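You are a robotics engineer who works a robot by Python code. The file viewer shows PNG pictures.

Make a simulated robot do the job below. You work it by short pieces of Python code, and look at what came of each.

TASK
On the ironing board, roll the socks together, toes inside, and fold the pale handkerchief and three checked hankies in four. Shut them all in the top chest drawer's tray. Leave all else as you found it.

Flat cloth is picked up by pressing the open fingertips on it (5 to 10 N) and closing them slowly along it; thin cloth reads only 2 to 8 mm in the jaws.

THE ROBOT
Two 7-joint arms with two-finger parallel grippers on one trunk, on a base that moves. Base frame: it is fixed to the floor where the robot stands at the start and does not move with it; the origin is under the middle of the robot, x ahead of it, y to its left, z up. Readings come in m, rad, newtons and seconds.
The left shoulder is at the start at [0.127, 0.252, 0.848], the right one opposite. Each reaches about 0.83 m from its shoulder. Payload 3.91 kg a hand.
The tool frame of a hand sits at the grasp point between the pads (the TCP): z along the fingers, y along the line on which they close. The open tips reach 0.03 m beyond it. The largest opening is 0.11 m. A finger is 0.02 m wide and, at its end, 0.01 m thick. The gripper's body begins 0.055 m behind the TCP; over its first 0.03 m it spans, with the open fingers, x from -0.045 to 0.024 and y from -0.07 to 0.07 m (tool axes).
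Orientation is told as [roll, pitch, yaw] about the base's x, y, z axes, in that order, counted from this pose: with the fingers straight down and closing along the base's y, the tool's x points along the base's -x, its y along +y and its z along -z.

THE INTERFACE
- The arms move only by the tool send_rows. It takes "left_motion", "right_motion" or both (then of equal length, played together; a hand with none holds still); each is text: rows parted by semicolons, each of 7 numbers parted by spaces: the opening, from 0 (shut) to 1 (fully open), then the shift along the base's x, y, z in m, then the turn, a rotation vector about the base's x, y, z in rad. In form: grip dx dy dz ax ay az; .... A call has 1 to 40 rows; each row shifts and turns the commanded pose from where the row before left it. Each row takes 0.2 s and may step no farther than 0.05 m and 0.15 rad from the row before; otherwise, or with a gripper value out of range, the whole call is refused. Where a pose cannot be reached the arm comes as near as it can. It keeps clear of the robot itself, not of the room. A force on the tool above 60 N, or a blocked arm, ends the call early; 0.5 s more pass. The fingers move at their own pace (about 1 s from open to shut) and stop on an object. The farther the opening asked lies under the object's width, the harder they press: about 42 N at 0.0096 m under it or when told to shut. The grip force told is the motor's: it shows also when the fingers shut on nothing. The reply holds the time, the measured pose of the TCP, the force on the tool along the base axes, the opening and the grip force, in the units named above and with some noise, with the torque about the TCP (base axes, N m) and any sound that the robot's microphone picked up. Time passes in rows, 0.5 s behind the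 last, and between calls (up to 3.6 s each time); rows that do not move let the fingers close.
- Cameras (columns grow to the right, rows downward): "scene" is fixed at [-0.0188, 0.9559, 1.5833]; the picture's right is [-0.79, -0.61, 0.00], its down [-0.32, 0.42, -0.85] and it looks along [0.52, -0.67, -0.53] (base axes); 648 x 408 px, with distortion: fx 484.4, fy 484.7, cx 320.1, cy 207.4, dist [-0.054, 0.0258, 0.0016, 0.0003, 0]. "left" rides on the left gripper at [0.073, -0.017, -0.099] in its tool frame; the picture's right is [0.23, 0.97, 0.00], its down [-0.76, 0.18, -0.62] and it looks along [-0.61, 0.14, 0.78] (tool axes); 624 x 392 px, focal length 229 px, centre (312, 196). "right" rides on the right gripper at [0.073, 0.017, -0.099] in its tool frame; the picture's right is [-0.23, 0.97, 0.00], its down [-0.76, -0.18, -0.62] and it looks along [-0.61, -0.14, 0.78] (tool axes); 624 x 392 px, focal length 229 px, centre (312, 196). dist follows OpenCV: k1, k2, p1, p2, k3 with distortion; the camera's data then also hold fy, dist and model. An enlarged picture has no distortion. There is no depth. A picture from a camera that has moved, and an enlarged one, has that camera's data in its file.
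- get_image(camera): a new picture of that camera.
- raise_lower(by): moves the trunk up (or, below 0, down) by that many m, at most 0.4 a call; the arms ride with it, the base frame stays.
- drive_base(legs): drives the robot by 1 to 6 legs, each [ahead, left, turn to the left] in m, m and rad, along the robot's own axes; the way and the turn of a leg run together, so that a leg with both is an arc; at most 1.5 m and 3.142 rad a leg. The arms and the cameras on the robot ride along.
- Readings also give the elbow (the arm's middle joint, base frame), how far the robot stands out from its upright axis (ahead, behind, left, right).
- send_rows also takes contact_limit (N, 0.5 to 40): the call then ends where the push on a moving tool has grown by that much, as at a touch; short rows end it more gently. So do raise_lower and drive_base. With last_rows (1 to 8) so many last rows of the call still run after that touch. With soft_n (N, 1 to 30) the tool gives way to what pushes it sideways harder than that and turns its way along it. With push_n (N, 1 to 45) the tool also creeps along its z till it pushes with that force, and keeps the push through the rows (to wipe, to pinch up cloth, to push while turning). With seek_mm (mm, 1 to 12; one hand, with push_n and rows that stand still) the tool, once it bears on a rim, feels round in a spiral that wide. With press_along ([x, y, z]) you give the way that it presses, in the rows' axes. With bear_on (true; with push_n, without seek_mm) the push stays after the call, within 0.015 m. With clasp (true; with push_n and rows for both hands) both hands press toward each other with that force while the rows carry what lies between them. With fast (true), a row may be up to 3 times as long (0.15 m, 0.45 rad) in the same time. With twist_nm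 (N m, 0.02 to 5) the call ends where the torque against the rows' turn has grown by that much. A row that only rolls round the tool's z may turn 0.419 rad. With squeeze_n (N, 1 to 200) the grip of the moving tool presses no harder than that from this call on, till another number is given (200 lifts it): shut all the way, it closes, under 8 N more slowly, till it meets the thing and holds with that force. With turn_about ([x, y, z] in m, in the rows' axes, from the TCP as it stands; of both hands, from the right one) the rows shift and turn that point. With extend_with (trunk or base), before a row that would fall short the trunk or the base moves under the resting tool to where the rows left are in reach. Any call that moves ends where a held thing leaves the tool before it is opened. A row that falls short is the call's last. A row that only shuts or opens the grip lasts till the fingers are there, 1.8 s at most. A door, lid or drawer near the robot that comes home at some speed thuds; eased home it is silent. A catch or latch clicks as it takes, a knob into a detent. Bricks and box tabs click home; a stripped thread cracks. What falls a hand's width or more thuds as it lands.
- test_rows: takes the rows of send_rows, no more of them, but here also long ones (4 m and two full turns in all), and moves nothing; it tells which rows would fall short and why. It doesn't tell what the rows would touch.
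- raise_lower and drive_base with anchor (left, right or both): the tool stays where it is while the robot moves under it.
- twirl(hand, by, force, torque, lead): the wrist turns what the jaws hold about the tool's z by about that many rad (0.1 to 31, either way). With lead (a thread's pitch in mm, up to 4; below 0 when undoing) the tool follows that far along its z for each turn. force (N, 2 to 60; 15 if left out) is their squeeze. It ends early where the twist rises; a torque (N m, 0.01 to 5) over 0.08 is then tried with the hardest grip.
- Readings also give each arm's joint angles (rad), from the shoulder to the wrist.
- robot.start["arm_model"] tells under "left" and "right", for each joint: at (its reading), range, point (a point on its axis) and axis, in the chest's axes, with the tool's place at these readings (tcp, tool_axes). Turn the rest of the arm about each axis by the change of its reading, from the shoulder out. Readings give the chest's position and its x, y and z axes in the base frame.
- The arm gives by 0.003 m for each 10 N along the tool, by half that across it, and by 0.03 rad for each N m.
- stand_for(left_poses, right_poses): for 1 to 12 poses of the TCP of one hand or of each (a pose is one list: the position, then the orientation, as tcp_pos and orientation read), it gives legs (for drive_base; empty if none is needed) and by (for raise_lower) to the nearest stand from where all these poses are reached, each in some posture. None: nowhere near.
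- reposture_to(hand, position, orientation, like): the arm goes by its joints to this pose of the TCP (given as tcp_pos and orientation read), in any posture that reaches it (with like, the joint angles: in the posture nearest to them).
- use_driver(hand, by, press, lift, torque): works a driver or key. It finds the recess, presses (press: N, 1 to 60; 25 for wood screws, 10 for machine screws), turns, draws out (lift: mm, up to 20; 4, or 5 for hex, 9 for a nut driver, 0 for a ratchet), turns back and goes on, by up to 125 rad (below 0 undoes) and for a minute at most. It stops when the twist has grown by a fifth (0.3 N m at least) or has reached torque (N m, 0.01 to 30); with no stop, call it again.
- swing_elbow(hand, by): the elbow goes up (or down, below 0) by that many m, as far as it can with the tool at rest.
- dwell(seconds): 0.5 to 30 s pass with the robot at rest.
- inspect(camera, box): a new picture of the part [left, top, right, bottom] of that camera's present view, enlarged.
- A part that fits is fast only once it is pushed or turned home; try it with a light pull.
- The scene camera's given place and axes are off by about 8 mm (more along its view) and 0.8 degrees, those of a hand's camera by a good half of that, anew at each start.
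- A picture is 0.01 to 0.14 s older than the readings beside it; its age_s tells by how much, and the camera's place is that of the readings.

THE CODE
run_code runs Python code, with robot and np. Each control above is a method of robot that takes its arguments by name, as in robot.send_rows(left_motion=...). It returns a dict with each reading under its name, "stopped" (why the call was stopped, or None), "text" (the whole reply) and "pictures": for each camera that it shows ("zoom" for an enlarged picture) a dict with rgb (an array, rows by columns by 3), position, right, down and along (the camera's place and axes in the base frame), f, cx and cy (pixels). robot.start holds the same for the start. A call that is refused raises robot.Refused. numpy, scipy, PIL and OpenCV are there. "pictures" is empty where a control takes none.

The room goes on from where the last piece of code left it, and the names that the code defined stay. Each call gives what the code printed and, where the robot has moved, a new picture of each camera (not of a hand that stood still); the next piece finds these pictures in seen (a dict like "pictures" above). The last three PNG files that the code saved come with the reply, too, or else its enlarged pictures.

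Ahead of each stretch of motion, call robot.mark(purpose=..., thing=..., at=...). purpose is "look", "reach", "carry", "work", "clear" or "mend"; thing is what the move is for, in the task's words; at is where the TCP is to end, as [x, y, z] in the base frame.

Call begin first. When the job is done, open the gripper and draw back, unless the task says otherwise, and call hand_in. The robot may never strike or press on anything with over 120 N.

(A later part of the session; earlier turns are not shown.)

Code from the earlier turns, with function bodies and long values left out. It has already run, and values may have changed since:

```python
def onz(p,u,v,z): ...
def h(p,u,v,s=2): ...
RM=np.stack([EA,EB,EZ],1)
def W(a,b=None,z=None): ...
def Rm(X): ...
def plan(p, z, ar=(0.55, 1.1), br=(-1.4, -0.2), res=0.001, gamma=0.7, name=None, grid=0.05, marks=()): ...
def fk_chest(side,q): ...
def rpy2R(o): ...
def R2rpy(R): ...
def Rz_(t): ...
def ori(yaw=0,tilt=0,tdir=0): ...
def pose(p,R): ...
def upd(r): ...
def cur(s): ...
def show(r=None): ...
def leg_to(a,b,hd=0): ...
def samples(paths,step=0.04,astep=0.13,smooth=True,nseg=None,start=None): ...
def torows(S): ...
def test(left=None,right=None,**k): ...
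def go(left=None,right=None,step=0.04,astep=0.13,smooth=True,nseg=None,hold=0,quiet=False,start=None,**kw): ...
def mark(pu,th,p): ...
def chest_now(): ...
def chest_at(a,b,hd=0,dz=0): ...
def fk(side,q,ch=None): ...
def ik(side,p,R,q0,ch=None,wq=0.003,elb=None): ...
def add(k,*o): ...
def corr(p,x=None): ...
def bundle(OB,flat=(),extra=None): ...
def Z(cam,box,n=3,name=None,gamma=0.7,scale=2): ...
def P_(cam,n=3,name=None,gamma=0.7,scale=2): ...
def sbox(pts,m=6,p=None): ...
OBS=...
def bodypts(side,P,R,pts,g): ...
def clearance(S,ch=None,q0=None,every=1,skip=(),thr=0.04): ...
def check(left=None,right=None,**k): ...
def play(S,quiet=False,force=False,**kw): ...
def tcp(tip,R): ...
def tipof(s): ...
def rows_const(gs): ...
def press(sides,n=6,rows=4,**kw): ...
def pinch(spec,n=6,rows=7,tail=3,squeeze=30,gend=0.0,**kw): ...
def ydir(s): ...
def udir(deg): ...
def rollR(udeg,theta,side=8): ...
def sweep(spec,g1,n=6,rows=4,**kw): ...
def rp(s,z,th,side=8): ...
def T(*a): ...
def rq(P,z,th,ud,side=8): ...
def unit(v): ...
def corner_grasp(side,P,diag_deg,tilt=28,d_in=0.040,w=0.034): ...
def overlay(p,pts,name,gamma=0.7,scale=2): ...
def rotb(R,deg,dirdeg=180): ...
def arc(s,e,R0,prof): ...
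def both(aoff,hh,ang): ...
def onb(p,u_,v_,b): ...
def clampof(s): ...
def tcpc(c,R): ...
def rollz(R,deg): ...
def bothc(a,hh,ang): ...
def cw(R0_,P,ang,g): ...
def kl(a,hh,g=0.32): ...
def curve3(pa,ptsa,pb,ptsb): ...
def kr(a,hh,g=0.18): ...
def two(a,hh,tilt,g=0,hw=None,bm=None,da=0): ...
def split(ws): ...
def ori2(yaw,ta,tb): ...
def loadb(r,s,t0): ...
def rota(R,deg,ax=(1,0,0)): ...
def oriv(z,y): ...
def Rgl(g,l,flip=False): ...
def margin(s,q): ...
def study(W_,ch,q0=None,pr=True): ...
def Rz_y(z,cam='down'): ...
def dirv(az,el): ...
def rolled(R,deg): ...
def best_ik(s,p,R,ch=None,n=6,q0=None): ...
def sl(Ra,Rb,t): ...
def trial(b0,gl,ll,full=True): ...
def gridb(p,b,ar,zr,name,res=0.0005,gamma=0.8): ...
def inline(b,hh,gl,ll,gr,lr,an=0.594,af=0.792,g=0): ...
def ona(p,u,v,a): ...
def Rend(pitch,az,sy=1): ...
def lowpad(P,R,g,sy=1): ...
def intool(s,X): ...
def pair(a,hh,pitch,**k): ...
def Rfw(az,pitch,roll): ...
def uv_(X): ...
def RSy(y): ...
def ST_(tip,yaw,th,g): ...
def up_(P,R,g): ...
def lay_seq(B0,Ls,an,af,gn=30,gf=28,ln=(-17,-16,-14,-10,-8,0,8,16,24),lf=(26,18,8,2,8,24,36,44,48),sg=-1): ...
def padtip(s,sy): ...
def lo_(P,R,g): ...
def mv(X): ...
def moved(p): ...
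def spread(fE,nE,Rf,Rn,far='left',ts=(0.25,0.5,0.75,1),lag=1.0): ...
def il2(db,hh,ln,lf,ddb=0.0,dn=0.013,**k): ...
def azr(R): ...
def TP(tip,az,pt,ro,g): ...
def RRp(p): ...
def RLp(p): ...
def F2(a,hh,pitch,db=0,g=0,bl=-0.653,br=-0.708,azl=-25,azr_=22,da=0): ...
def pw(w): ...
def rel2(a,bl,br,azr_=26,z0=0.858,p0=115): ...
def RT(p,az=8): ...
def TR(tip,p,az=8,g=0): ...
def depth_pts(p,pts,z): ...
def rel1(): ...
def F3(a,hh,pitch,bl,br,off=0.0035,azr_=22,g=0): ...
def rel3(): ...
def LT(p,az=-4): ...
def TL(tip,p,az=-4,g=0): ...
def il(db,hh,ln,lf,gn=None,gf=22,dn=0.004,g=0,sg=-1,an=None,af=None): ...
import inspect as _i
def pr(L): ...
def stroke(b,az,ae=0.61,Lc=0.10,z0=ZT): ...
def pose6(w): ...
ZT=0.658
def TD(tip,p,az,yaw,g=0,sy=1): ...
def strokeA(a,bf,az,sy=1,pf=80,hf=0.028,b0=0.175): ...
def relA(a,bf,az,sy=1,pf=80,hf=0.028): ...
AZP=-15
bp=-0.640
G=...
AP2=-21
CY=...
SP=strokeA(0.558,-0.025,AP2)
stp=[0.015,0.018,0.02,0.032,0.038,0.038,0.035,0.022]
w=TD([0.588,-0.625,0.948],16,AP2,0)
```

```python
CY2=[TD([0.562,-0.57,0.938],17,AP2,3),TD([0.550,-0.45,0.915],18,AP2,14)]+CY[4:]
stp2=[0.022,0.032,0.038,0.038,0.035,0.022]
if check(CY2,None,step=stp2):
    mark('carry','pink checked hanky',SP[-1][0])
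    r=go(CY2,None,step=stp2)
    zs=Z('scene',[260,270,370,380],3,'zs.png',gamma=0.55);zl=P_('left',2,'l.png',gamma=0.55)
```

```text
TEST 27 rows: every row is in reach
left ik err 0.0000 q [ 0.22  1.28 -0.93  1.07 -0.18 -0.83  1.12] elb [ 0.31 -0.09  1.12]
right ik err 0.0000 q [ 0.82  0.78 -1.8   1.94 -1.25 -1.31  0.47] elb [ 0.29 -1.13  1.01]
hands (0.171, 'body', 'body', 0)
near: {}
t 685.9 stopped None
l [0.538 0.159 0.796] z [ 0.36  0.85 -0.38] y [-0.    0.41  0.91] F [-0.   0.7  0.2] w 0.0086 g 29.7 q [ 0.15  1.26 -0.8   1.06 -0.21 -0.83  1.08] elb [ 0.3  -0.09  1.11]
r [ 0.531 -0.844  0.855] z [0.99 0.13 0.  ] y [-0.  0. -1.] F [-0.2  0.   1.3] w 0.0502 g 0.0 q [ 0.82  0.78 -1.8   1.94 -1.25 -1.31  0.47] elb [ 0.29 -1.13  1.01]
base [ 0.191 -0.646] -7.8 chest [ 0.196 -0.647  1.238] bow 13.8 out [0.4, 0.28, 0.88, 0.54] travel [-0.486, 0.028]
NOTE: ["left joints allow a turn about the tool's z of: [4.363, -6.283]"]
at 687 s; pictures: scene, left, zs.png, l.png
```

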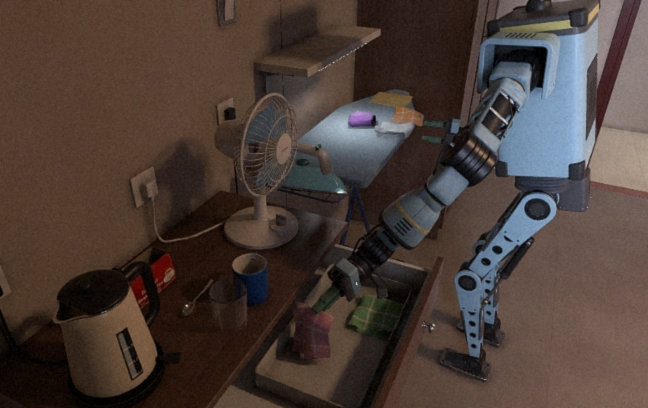

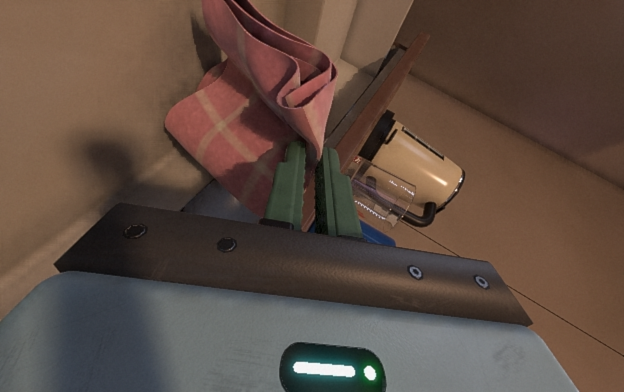

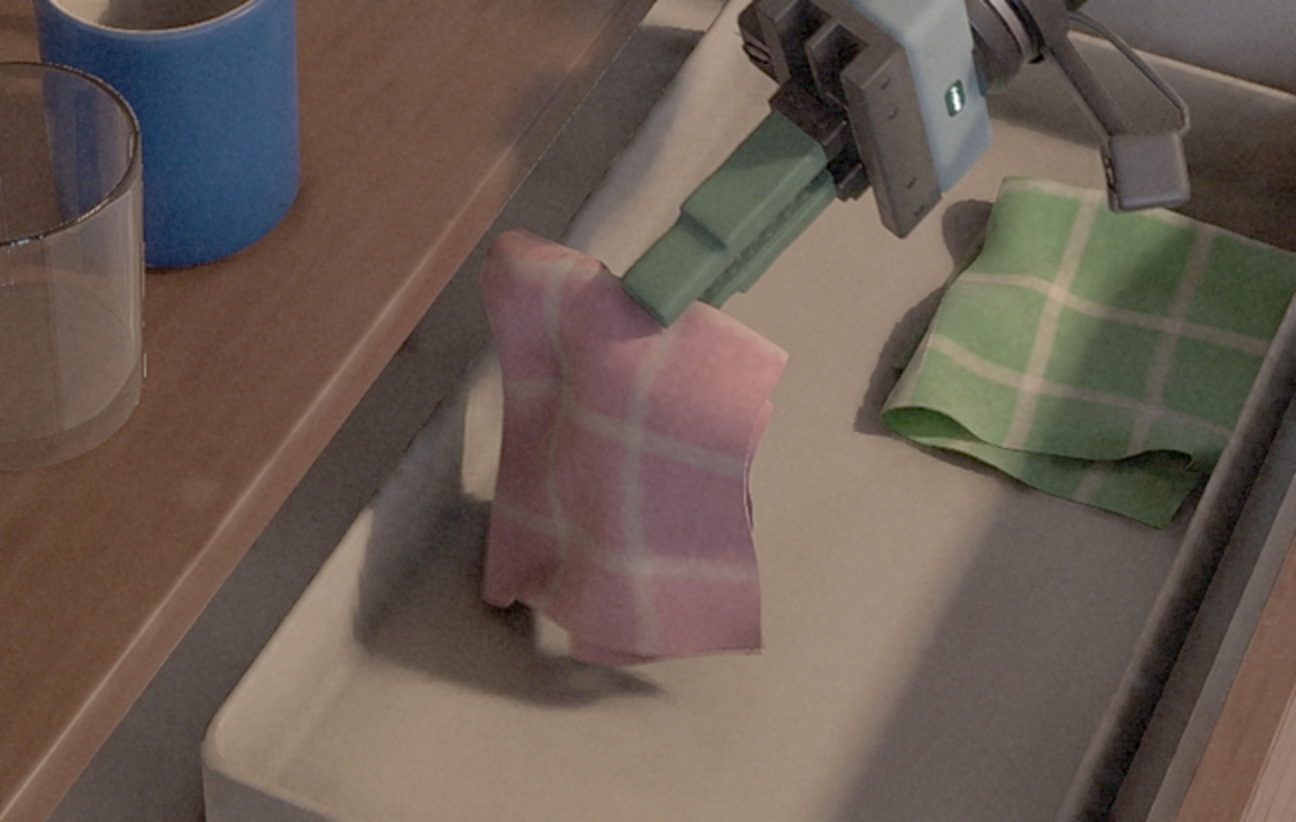

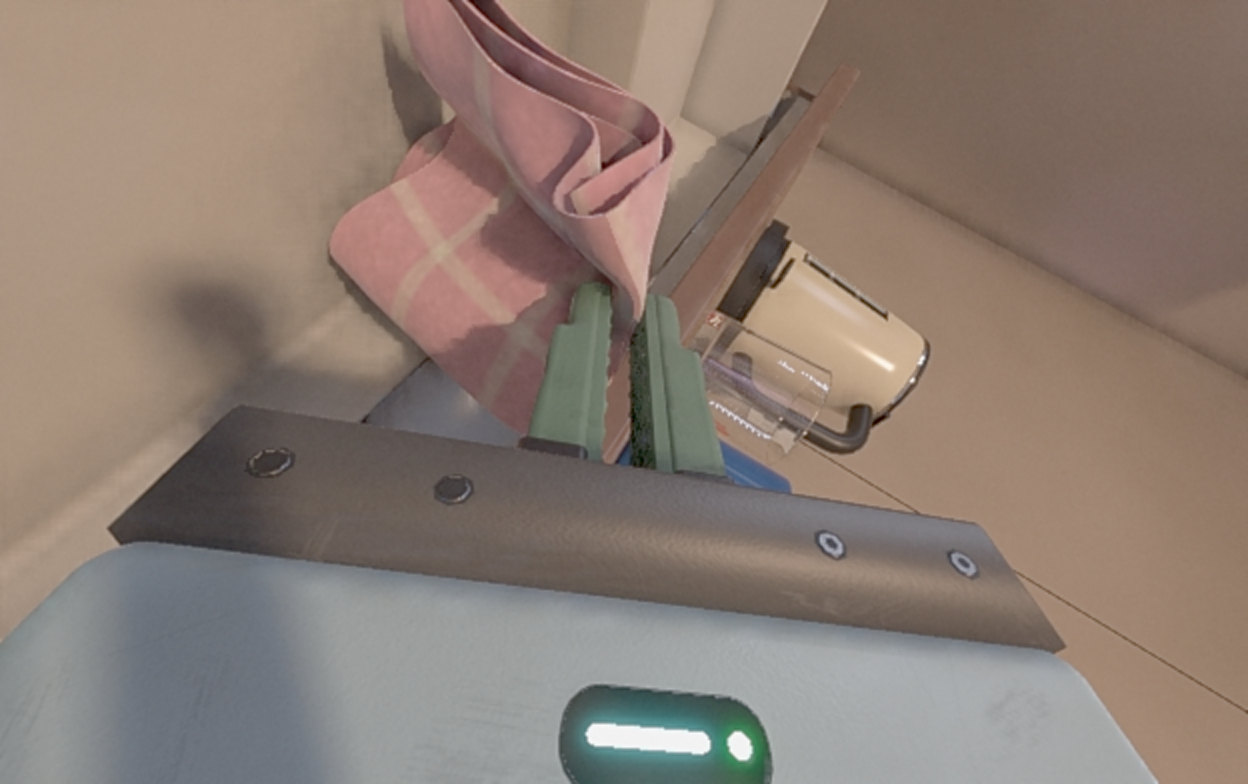

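```python
print(T(h(zs,490,600),h(zl,332,250)),T(h(zs,787,355),h(zl,575,214)))
def strokeA(a,bf,az,sy=1,pf=80,hf=0.028,b0=0.175,dh=0.0):
    S_=[(b0,0.100+dh,24),(0.132,0.084+dh*0.8,27),(0.092,0.066+dh*0.5,35),(0.057,0.049,48),(0.032,0.038,62),(0.015,0.032,72),(0,hf,pf)]
    return [TD([a,bf+d,ZT+hh],p,az,90,0,sy) for d,hh,p in S_]
SP=strokeA(0.561,-0.023,AP2,dh=0.008)
if check(SP,None,step=0.014,astep=0.1):
    r=go(SP[:5],None,step=0.014,astep=0.1)
    zs=Z('scene',[295,260,395,350],3,'zs.png',gamma=0.5);zl=P_('left',2,'l.png',gamma=0.55)
```

```text
(array([0.609, 0.187, 0.634]), [0.0069, 0.0069]) (array([0.506, 0.169, 0.767]), [0.0003, 0.0003])
TEST 20 rows: every row is in reach
left ik err 0.0001 q [ 0.24  1.37 -0.96  1.35  0.89 -0.29  0.6 ] elb [ 0.31 -0.08  1.14]
right ik err 0.0000 q [ 0.81  0.77 -1.8   1.94 -1.25 -1.31  0.47] elb [ 0.29 -1.13  1.01]
hands (0.514, 'upper', 'upper', 8)
near: {('left', 'chest'): (0.039, 'body', 4), ('left', 'dside'): (0.015, 'body', 20), ('left', 'rimR'): (0.017, 'body', 14)}
t 690.3 stopped None
l [ 0.55  -0.004  0.722] z [ 0.36  0.43 -0.83] y [-0.    0.89  0.46] F [-0.3  1.1  0.2] w 0.0093 g 31.6 q [ 0.09  1.31 -0.76  1.4   0.32 -0.59  0.95] elb [ 0.3  -0.09  1.13]
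r [ 0.531 -0.844  0.855] z [0.99 0.13 0.  ] y [-0.  0. -1.] F [-0.  -0.1  1.5] w 0.0502 g 0.1 q [ 0.82  0.78 -1.8   1.94 -1.25 -1.31  0.47] elb [ 0.29 -1.13  1.01]
base [ 0.191 -0.646] -7.8 chest [ 0.196 -0.647  1.238] bow 13.8 out [0.4, 0.28, 0.71, 0.54] travel [-0.486, 0.028]
NOTE: ["left joints allow a turn about the tool's z of: [4.363, -5.76]"]
at 690 s; pictures: scene, left, zs.png, l.png
```

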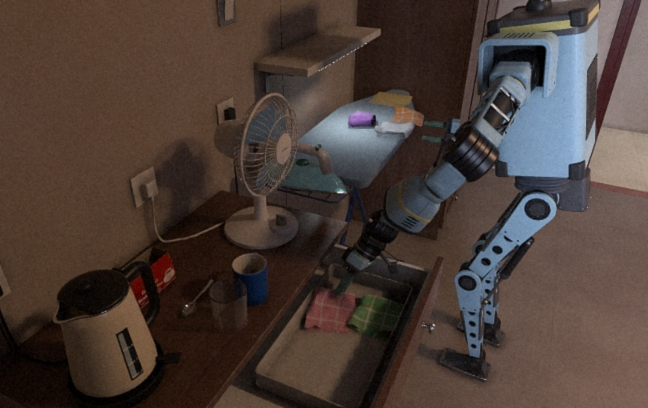

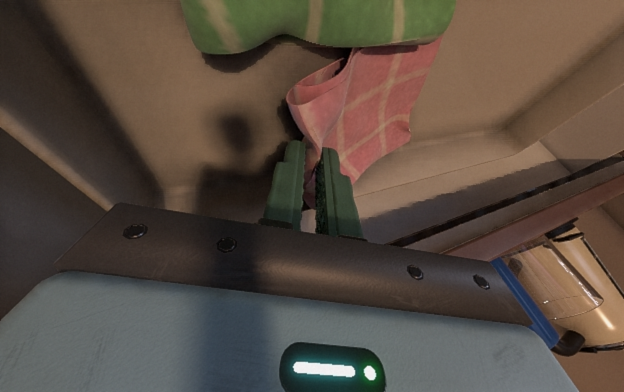

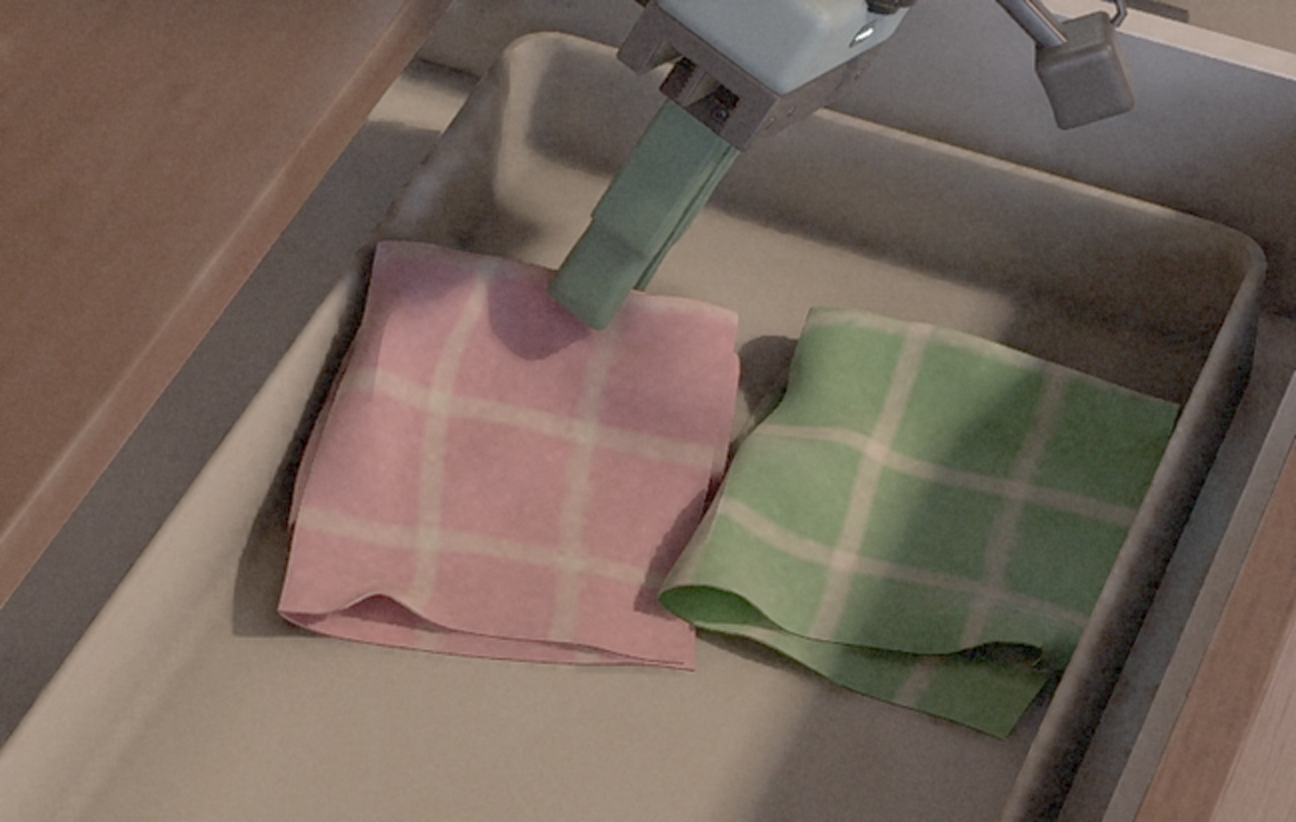

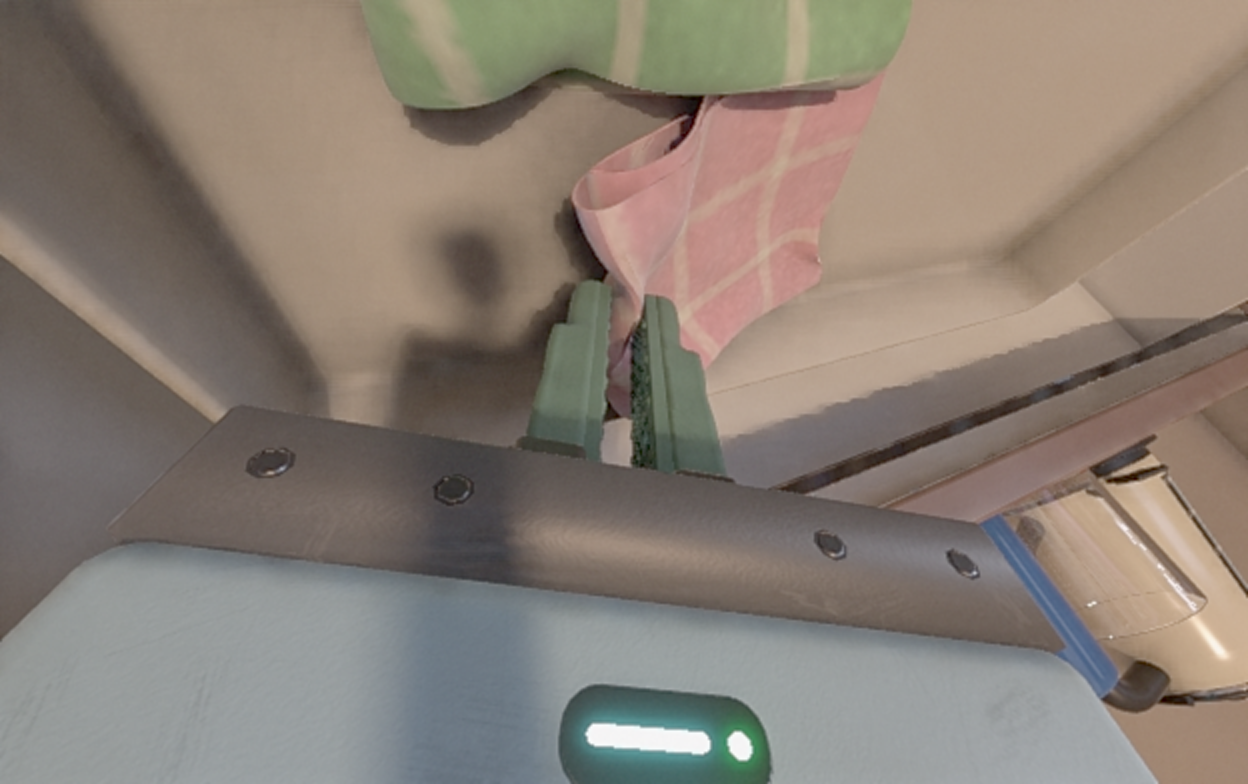

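```python
r=go(SP[5:],None,step=0.01,astep=0.08,quiet=True)
def relA(a,bf,az,sy=1,pf=80,hf=0.028,g=0.14):
    return [TD([a,bf,ZT+hf],pf,az,90,g,sy),TD([a-0.007,bf-0.008,ZT+hf+0.024],pf,az,90,g+0.02,sy),TD([a-0.025,bf-0.012,ZT+hf+0.075],pf-4,az,86,g+0.08,sy)]
RA=relA(0.561,-0.023,AP2,g=0.19)
mark('clear','pink checked hanky',RA[-1][0])
r=go(RA,None,step=[0.02,0.012,0.025],nseg=[3,0,0])
zs=Z('scene',[300,265,410,350],3,'zs.png',gamma=0.5);zl=P_('left',2,'l.png',gamma=0.55)
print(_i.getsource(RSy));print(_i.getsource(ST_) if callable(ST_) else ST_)
```

```text
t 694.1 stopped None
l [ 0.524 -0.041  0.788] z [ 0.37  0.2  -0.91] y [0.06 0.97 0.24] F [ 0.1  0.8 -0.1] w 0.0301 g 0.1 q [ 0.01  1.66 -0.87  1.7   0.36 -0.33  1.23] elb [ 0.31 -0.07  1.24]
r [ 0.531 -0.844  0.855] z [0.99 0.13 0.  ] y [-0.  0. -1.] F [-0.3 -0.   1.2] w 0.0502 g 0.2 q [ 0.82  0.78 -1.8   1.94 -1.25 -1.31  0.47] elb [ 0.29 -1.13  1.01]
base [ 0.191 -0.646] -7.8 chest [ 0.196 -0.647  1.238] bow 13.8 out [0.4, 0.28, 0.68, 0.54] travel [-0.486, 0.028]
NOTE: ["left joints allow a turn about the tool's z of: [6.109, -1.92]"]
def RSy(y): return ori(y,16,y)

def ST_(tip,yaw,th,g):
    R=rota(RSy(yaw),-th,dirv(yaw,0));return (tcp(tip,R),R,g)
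at 694 s; pictures: scene, left, zs.png, l.png
```

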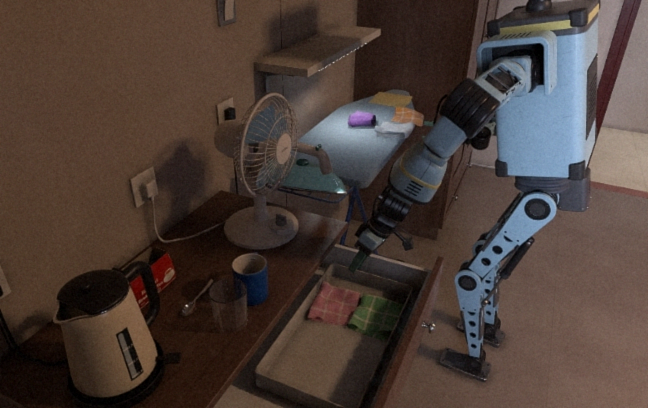

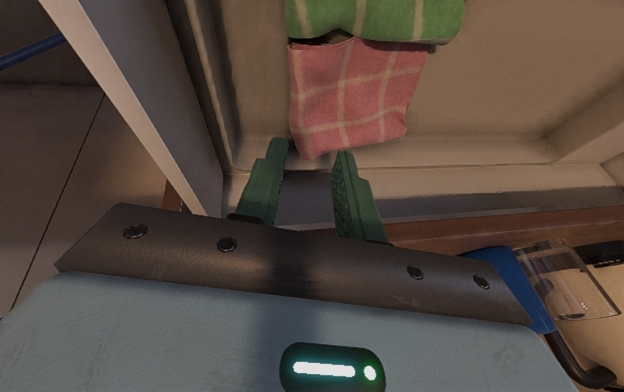

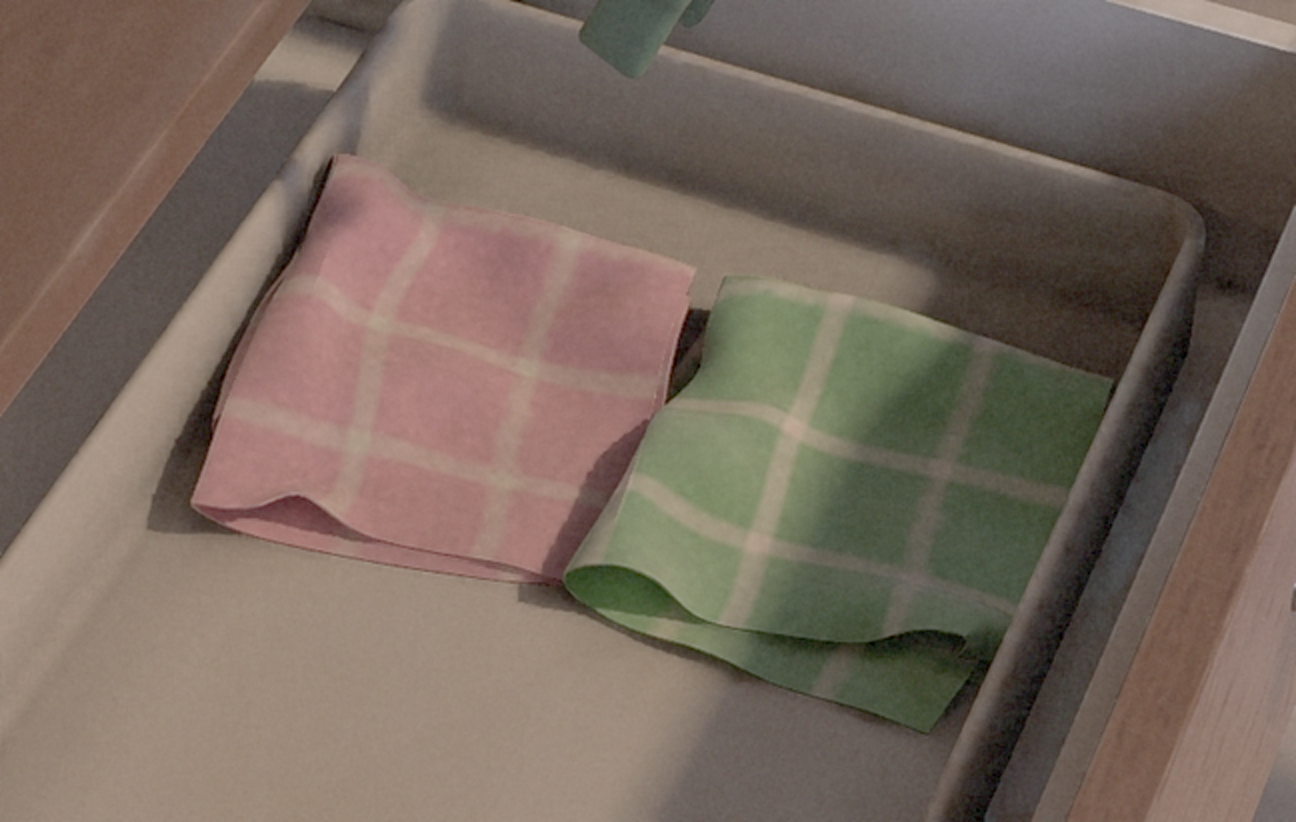

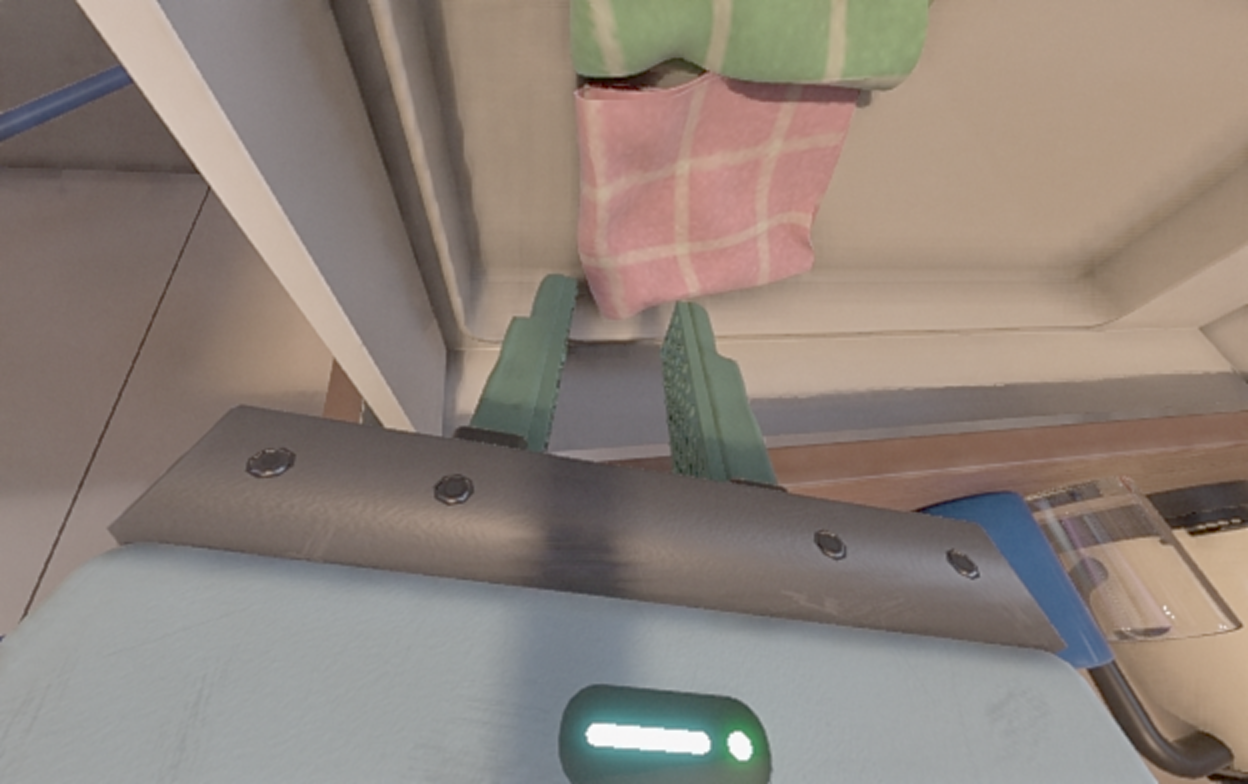

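```python
pSo=Z('scene',[342,104,386,133],5,'s.png',gamma=0.6)
def TS(tip,tilt,g,yaw=0,th=0,flip=False):
    R=rota(ori(yaw+(180 if flip else 0),tilt,yaw),-th,dirv(yaw,0));return (tcp(tip,R),R,g)
for flip in (False,True):
    for ch,ws in ((chest_at(0.191,-0.78,-7.8),[TS([0.78,-0.825,0.96],30,1,flip=flip),TS([0.82,-0.825,0.84],25,1,flip=flip)]),(chest_at(0.191,-0.52,-7.8),[TS([0.55,-0.2,0.93],25,1,flip=flip),TS([0.56,0.24,0.77],25,1,flip=flip),TS([0.565,0.13,0.665],25,1,flip=flip)])):
        q=np.array([0.5,0.6,-0.9,1.5,0.3,-0.5,-1.2 if flip else 1.5])
        for w in ws:
            for k in range(3): q,e,ea,pts=ik('left',w[0],w[1],q,ch,wq=0.001,elb=1.08)
            print(flip,round(e+0.1*ea,3),q.round(2),pts[3].round(2),pts[5].round(2))
print(RM.T@TS([0,0,0],25,1)[1], RM.T@cur('left')[1])
```

```text
False 0.0 [ 1.29  0.15 -1.09  1.46  0.5  -1.65  1.14] [ 0.55 -0.55  1.08] [ 0.67 -0.83  1.15]
False 0.0 [ 1.31  0.07 -1.28  0.99  0.64 -1.27  1.08] [ 0.54 -0.58  1.08] [ 0.73 -0.83  1.04]
False 0.012 [-0.17  1.07  0.16  2.51  0.75 -1.49  0.86] [0.25 0.02 1.08] [ 0.47 -0.2   1.13]
False 0.0 [-0.01  1.07  0.3   0.75  1.59 -0.95 -0.94] [0.28 0.02 1.08] [0.47 0.24 0.97]
False 0.0 [-0.    1.13 -0.4   1.    1.91 -0.42 -0.71] [0.28 0.02 1.08] [0.47 0.13 0.86]
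True 0.0 [ 1.29  0.15 -1.09  1.46  0.5  -1.65 -2.  ] [ 0.55 -0.55  1.08] [ 0.67 -0.83  1.15]
True 0.0 [ 1.31  0.07 -1.28  0.99  0.64 -1.27 -2.06] [ 0.54 -0.58  1.08] [ 0.73 -0.83  1.04]
True 0.012 [ 2.34  1.62 -2.57  2.51  0.77 -1.15 -1.92] [0.31 0.05 1.21] [ 0.47 -0.19  1.13]
True 0.069 [ 0.1   1.6  -0.96  1.31  1.57 -0.04 -3.  ] [0.31 0.05 1.22] [0.46 0.15 0.96]
True 0.0 [ 0.02  1.15 -0.47  1.   -1.16  0.4  -0.74] [0.28 0.02 1.08] [0.47 0.13 0.86]
[[-0.906 -0.     0.423]
 [-0.     1.    -0.   ]
 [-0.423  0.    -0.906]] [[-0.926  0.063  0.373]
 [ 0.146  0.969  0.199]
 [-0.349  0.239 -0.906]]
at 694 s; pictures: s.png
```

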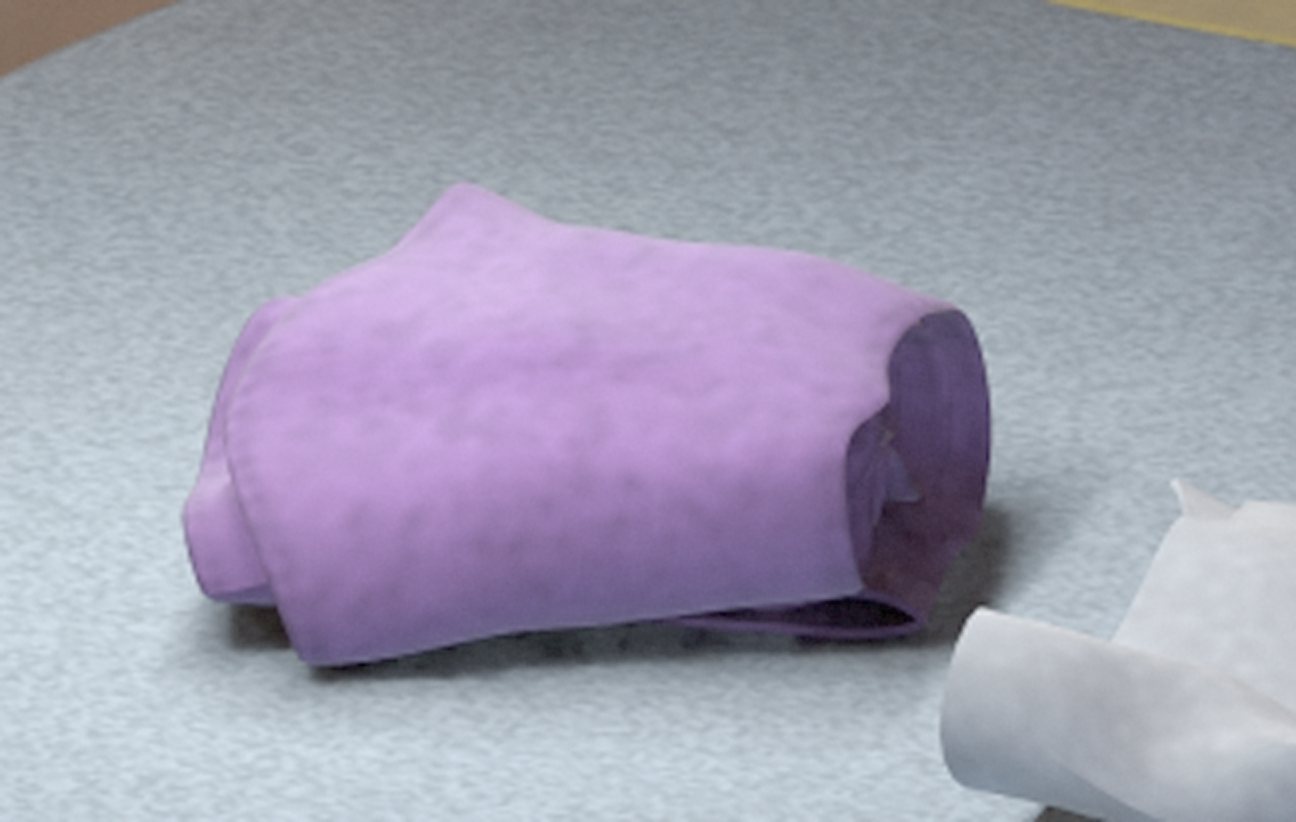

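```python
GOs=[TS([0.545,-0.11,0.855],26,0.4),TS([0.60,-0.30,0.925],28,0.65),TS([0.67,-0.52,0.955],28,0.9),TS([0.775,-0.69,0.955],26,1.0)]
if check(GOs,None,step=0.045):
    mark('reach','socks',tcp([0.775,-0.824,0.955],GOs[-1][1]))
    r=go(GOs,None,step=0.045,quiet=True)
    pL0=P_('left',2,'l0.png')
    r=upd(robot.drive_base(legs=[leg_to(0.191,-0.78,-7.8)]));show()
    pL=P_('left',2,'l.png');pR=P_('right',2,'r.png')
```

```text
TEST 19 rows: every row is in reach
left ik err 0.0001 q [ 1.26  0.12 -1.02  1.42  0.51 -1.69  1.08] elb [ 0.54 -0.43  1.07]
right ik err 0.0000 q [ 0.82  0.77 -1.8   1.94 -1.25 -1.31  0.47] elb [ 0.29 -1.13  1.01]
hands (0.204, 'cam', 'fing', 20)
near: {}
t 701.5 stopped None
l [ 0.762 -0.827  0.982] z [ 0.44  0.   -0.9 ] y [0.01 1.   0.  ] F [0.3 1.  0.1] w 0.1082 g 0.2 q [ 1.19  0.06 -0.89  1.42  0.38 -1.74  0.98] elb [ 0.53 -0.58  1.05]
r [ 0.53  -0.979  0.855] z [0.99 0.13 0.  ] y [-0.  0. -1.] F [-0.2 -0.5  1.2] w 0.0502 g 0.0 q [ 0.82  0.78 -1.8   1.94 -1.25 -1.31  0.47] elb [ 0.29 -1.26  1.01]
base [ 0.189 -0.78 ] -7.8 chest [ 0.196 -0.782  1.238] bow 13.9 out [0.6, 0.28, 0.32, 0.54] travel [-0.486, 0.028]
at 702 s; pictures: scene, right, left, l0.png, l.png, r.png
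```

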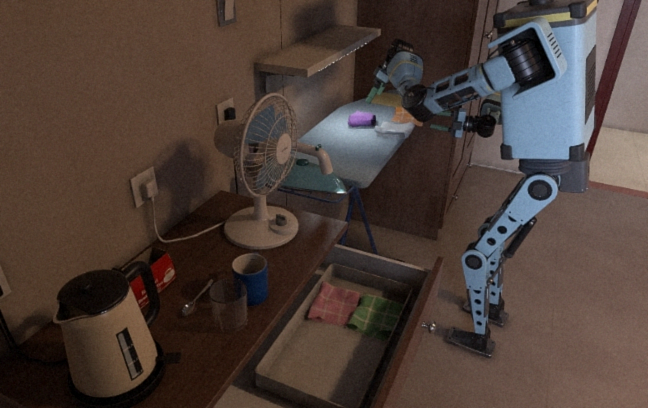

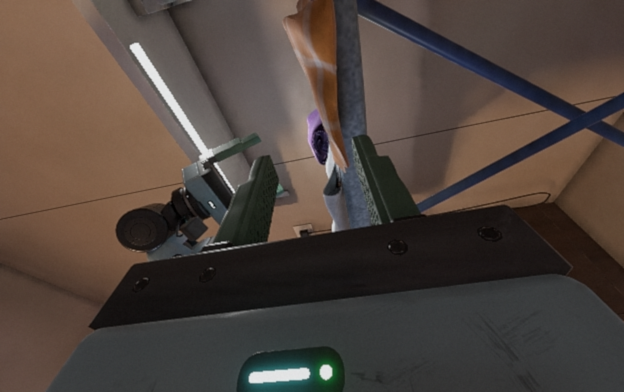

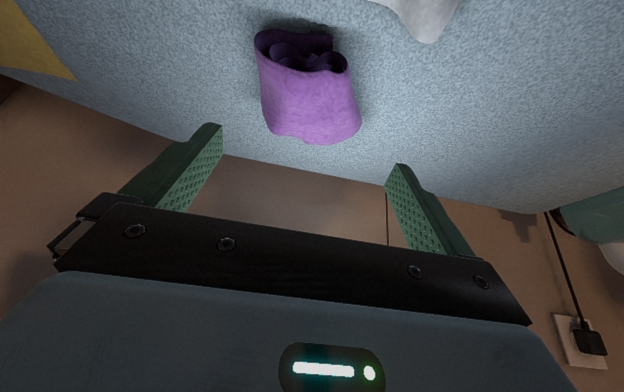

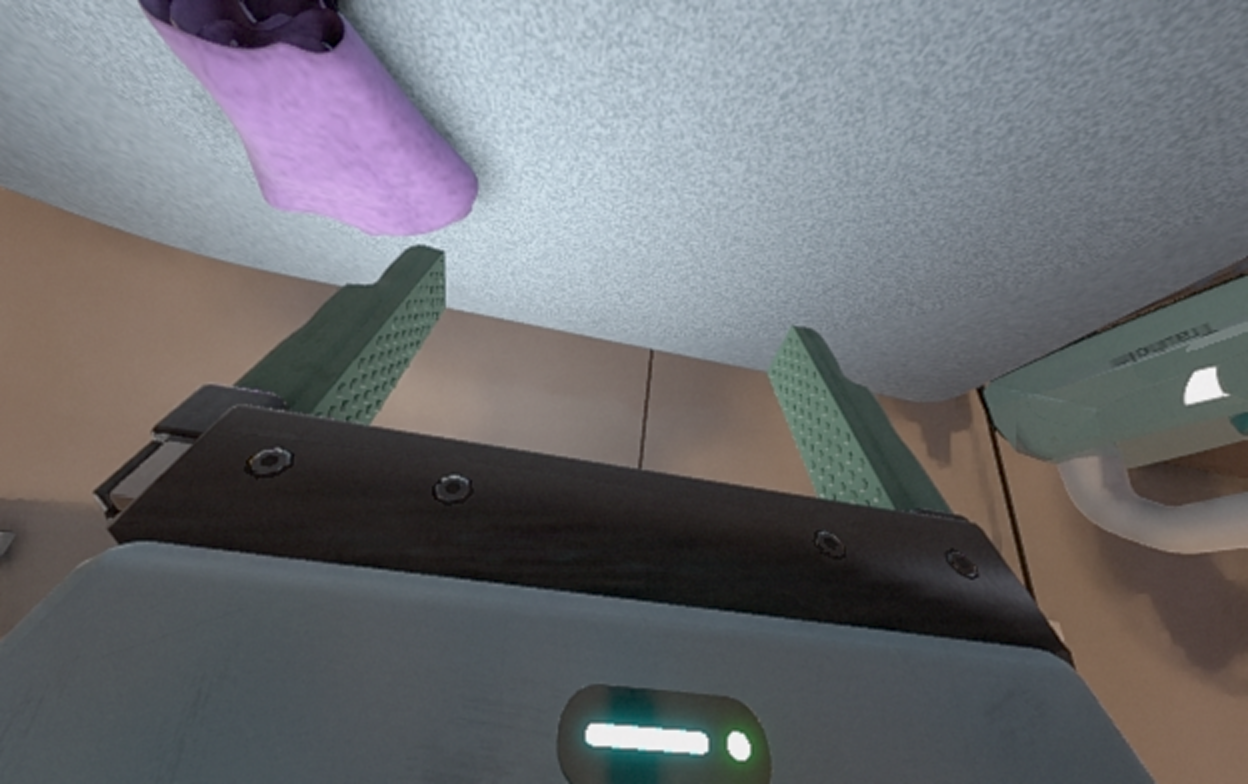

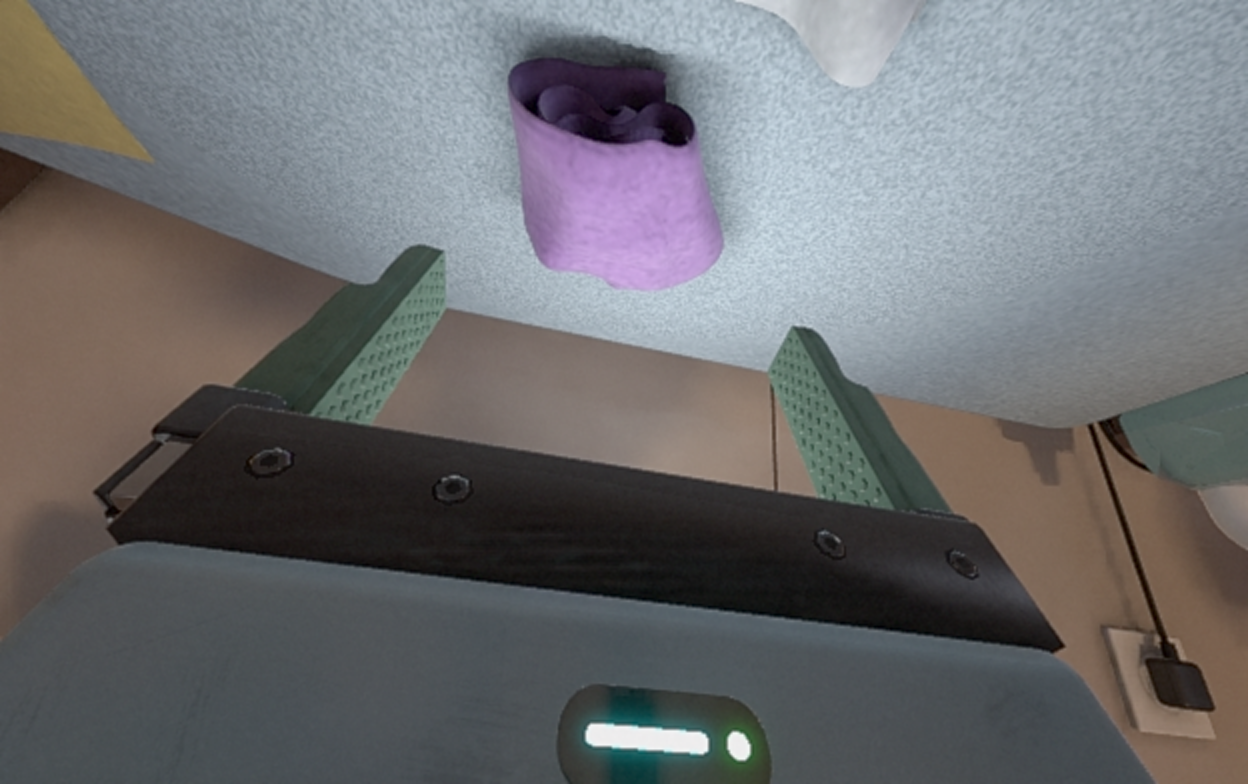

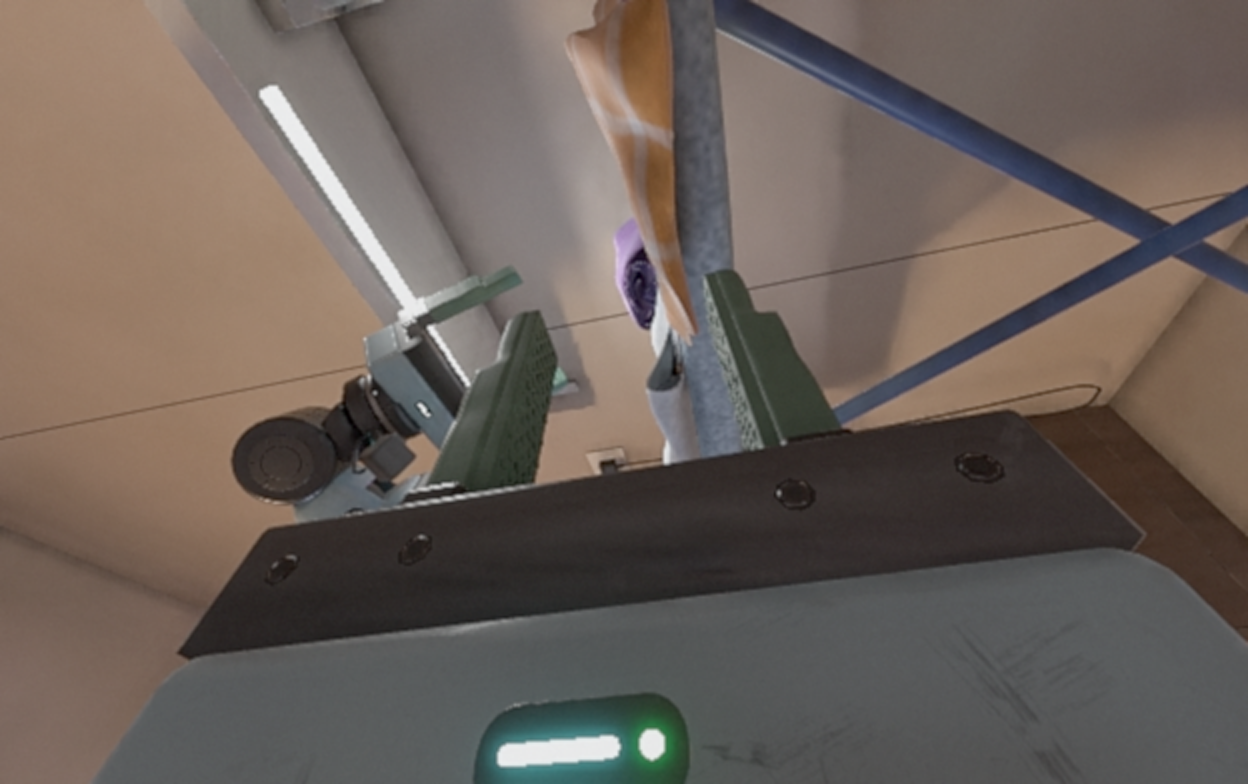

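```python
zl=Z('left',[230,10,385,160],6,'zl.png',gamma=0.5)
zr=Z('right',[295,100,345,175],6,'zr.png',gamma=0.5)
print(T(h(pL,510,85),h(pL0,140,5)),T(h(pL,694,135),h(pL0,343,35)),T(h(pL,722,245),h(pL0,478,190)),T(h(pL,545,266),h(pL0,272,207)))
for uv in [(510,85),(520,170),(535,250),(694,125),(705,180),(722,245),(640,288)]: print(uv,Rm(onz(pL,uv[0]/2,uv[1]/2,0.86)))
print(Rm(onz(pL,665/2,72/2,0.84)))
```

```text
(array([ 0.779, -0.886,  0.854]), [0.0034, 0.0034]) (array([ 0.77 , -0.809,  0.86 ]), [0.0006, 0.0006]) (array([ 0.839, -0.769,  0.846]), [0.0008, 0.0008]) (array([ 0.853, -0.864,  0.876]), [0.0003, 0.0003])
(510, 85) [ 0.771 -0.884  0.86 ]
(520, 170) [ 0.809 -0.88   0.86 ]
(535, 250) [ 0.86  -0.872  0.86 ]
(694, 125) [ 0.767 -0.81   0.86 ]
(705, 180) [ 0.79  -0.797  0.86 ]
(722, 245) [ 0.825 -0.774  0.86 ]
(640, 288) [ 0.873 -0.807  0.86 ]
[ 0.762 -0.825  0.84 ]
at 702 s; pictures: zl.png, zr.png
```

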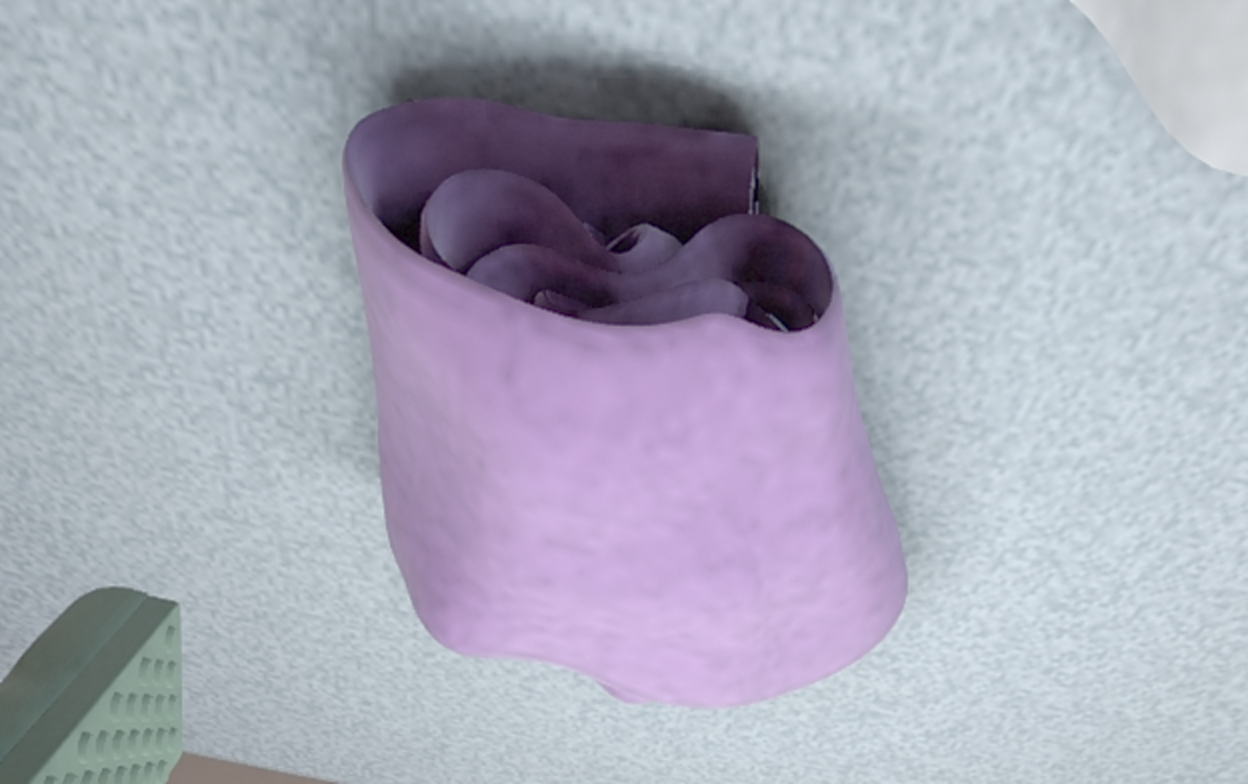

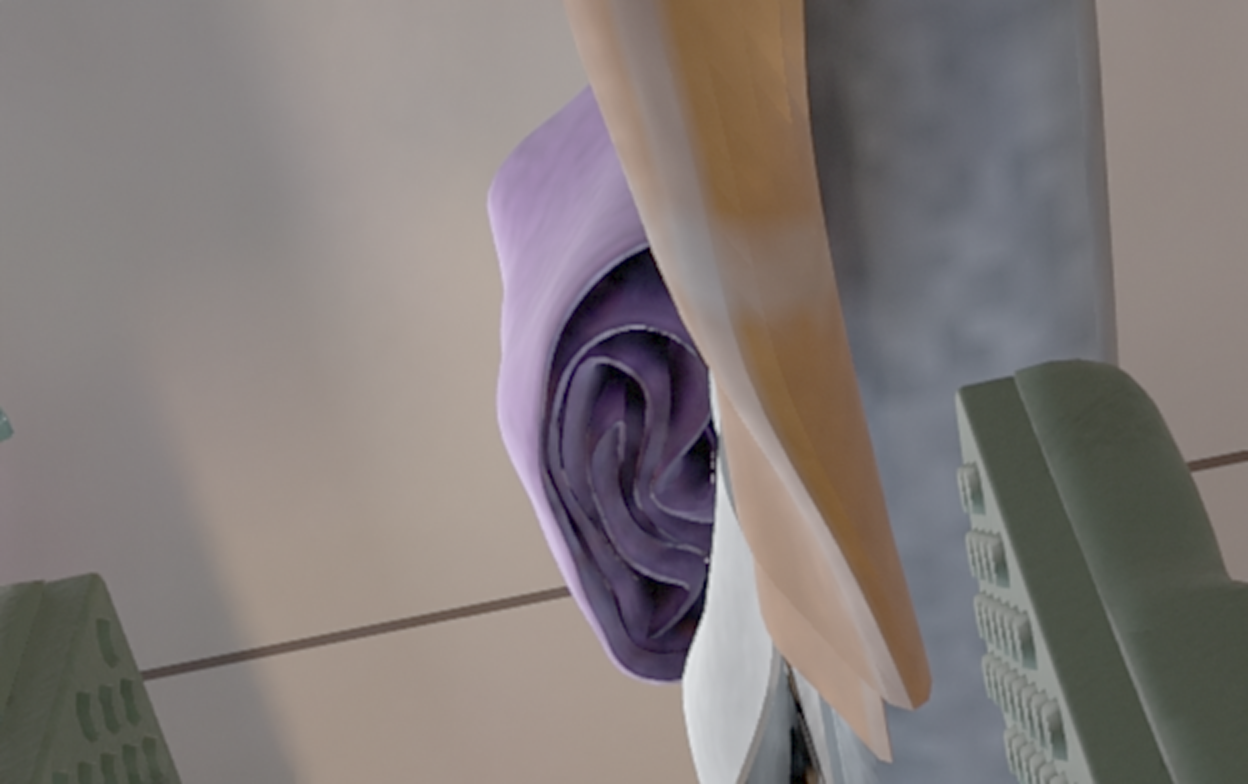

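```python
YS=17;TI=22
tS=np.array([0.824,-0.831,0.843]);RS_=TS(tS,TI,1,YS)[1];dS=RM.T@RS_[:,2]
G=[TS(tS-0.07*dS,TI,1,YS),TS(tS,TI,1,YS)]
if check(G,None,step=[0.025,0.016]):
    mark('reach','socks',G[-1][0])
    r=go(G,None,step=[0.025,0.016])
    zl=P_('left',3,'l.png',gamma=0.55);pS=Z('scene',[335,95,395,140],4,'s.png',gamma=0.6)
```

```text
TEST 8 rows: every row is in reach
left ik err 0.0000 q [ 1.23 -0.15 -0.88  0.74  0.29 -1.4   1.14] elb [ 0.52 -0.64  1.07]
right ik err 0.0000 q [ 0.82  0.78 -1.8   1.94 -1.25 -1.31  0.47] elb [ 0.29 -1.26  1.01]
hands (0.179, 'cam', 'fing', 6)
near: {('left', 'socks'): (-0.002, 'fing', 6)}
t 704.3 stopped None
l [ 0.813 -0.833  0.871] z [ 0.36  0.11 -0.93] y [-0.29  0.96  0.  ] F [-0.   0.8  0.5] w 0.1082 g 0.1 q [ 1.22 -0.15 -0.86  0.75  0.26 -1.41  1.13] elb [ 0.52 -0.64  1.07]
r [ 0.53  -0.979  0.855] z [0.99 0.13 0.  ] y [-0.  0. -1.] F [-0.3 -0.2  1. ] w 0.0502 g 0.1 q [ 0.82  0.78 -1.8   1.94 -1.25 -1.31  0.47] elb [ 0.29 -1.26  1.01]
base [ 0.189 -0.78 ] -7.8 chest [ 0.197 -0.781  1.238] bow 13.9 out [0.67, 0.28, 0.32, 0.54] travel [-0.486, 0.028]
NOTE: ["left joints allow a turn about the tool's z of: [4.363, -1.92]"]
at 704 s; pictures: scene, left, l.png, s.png
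```

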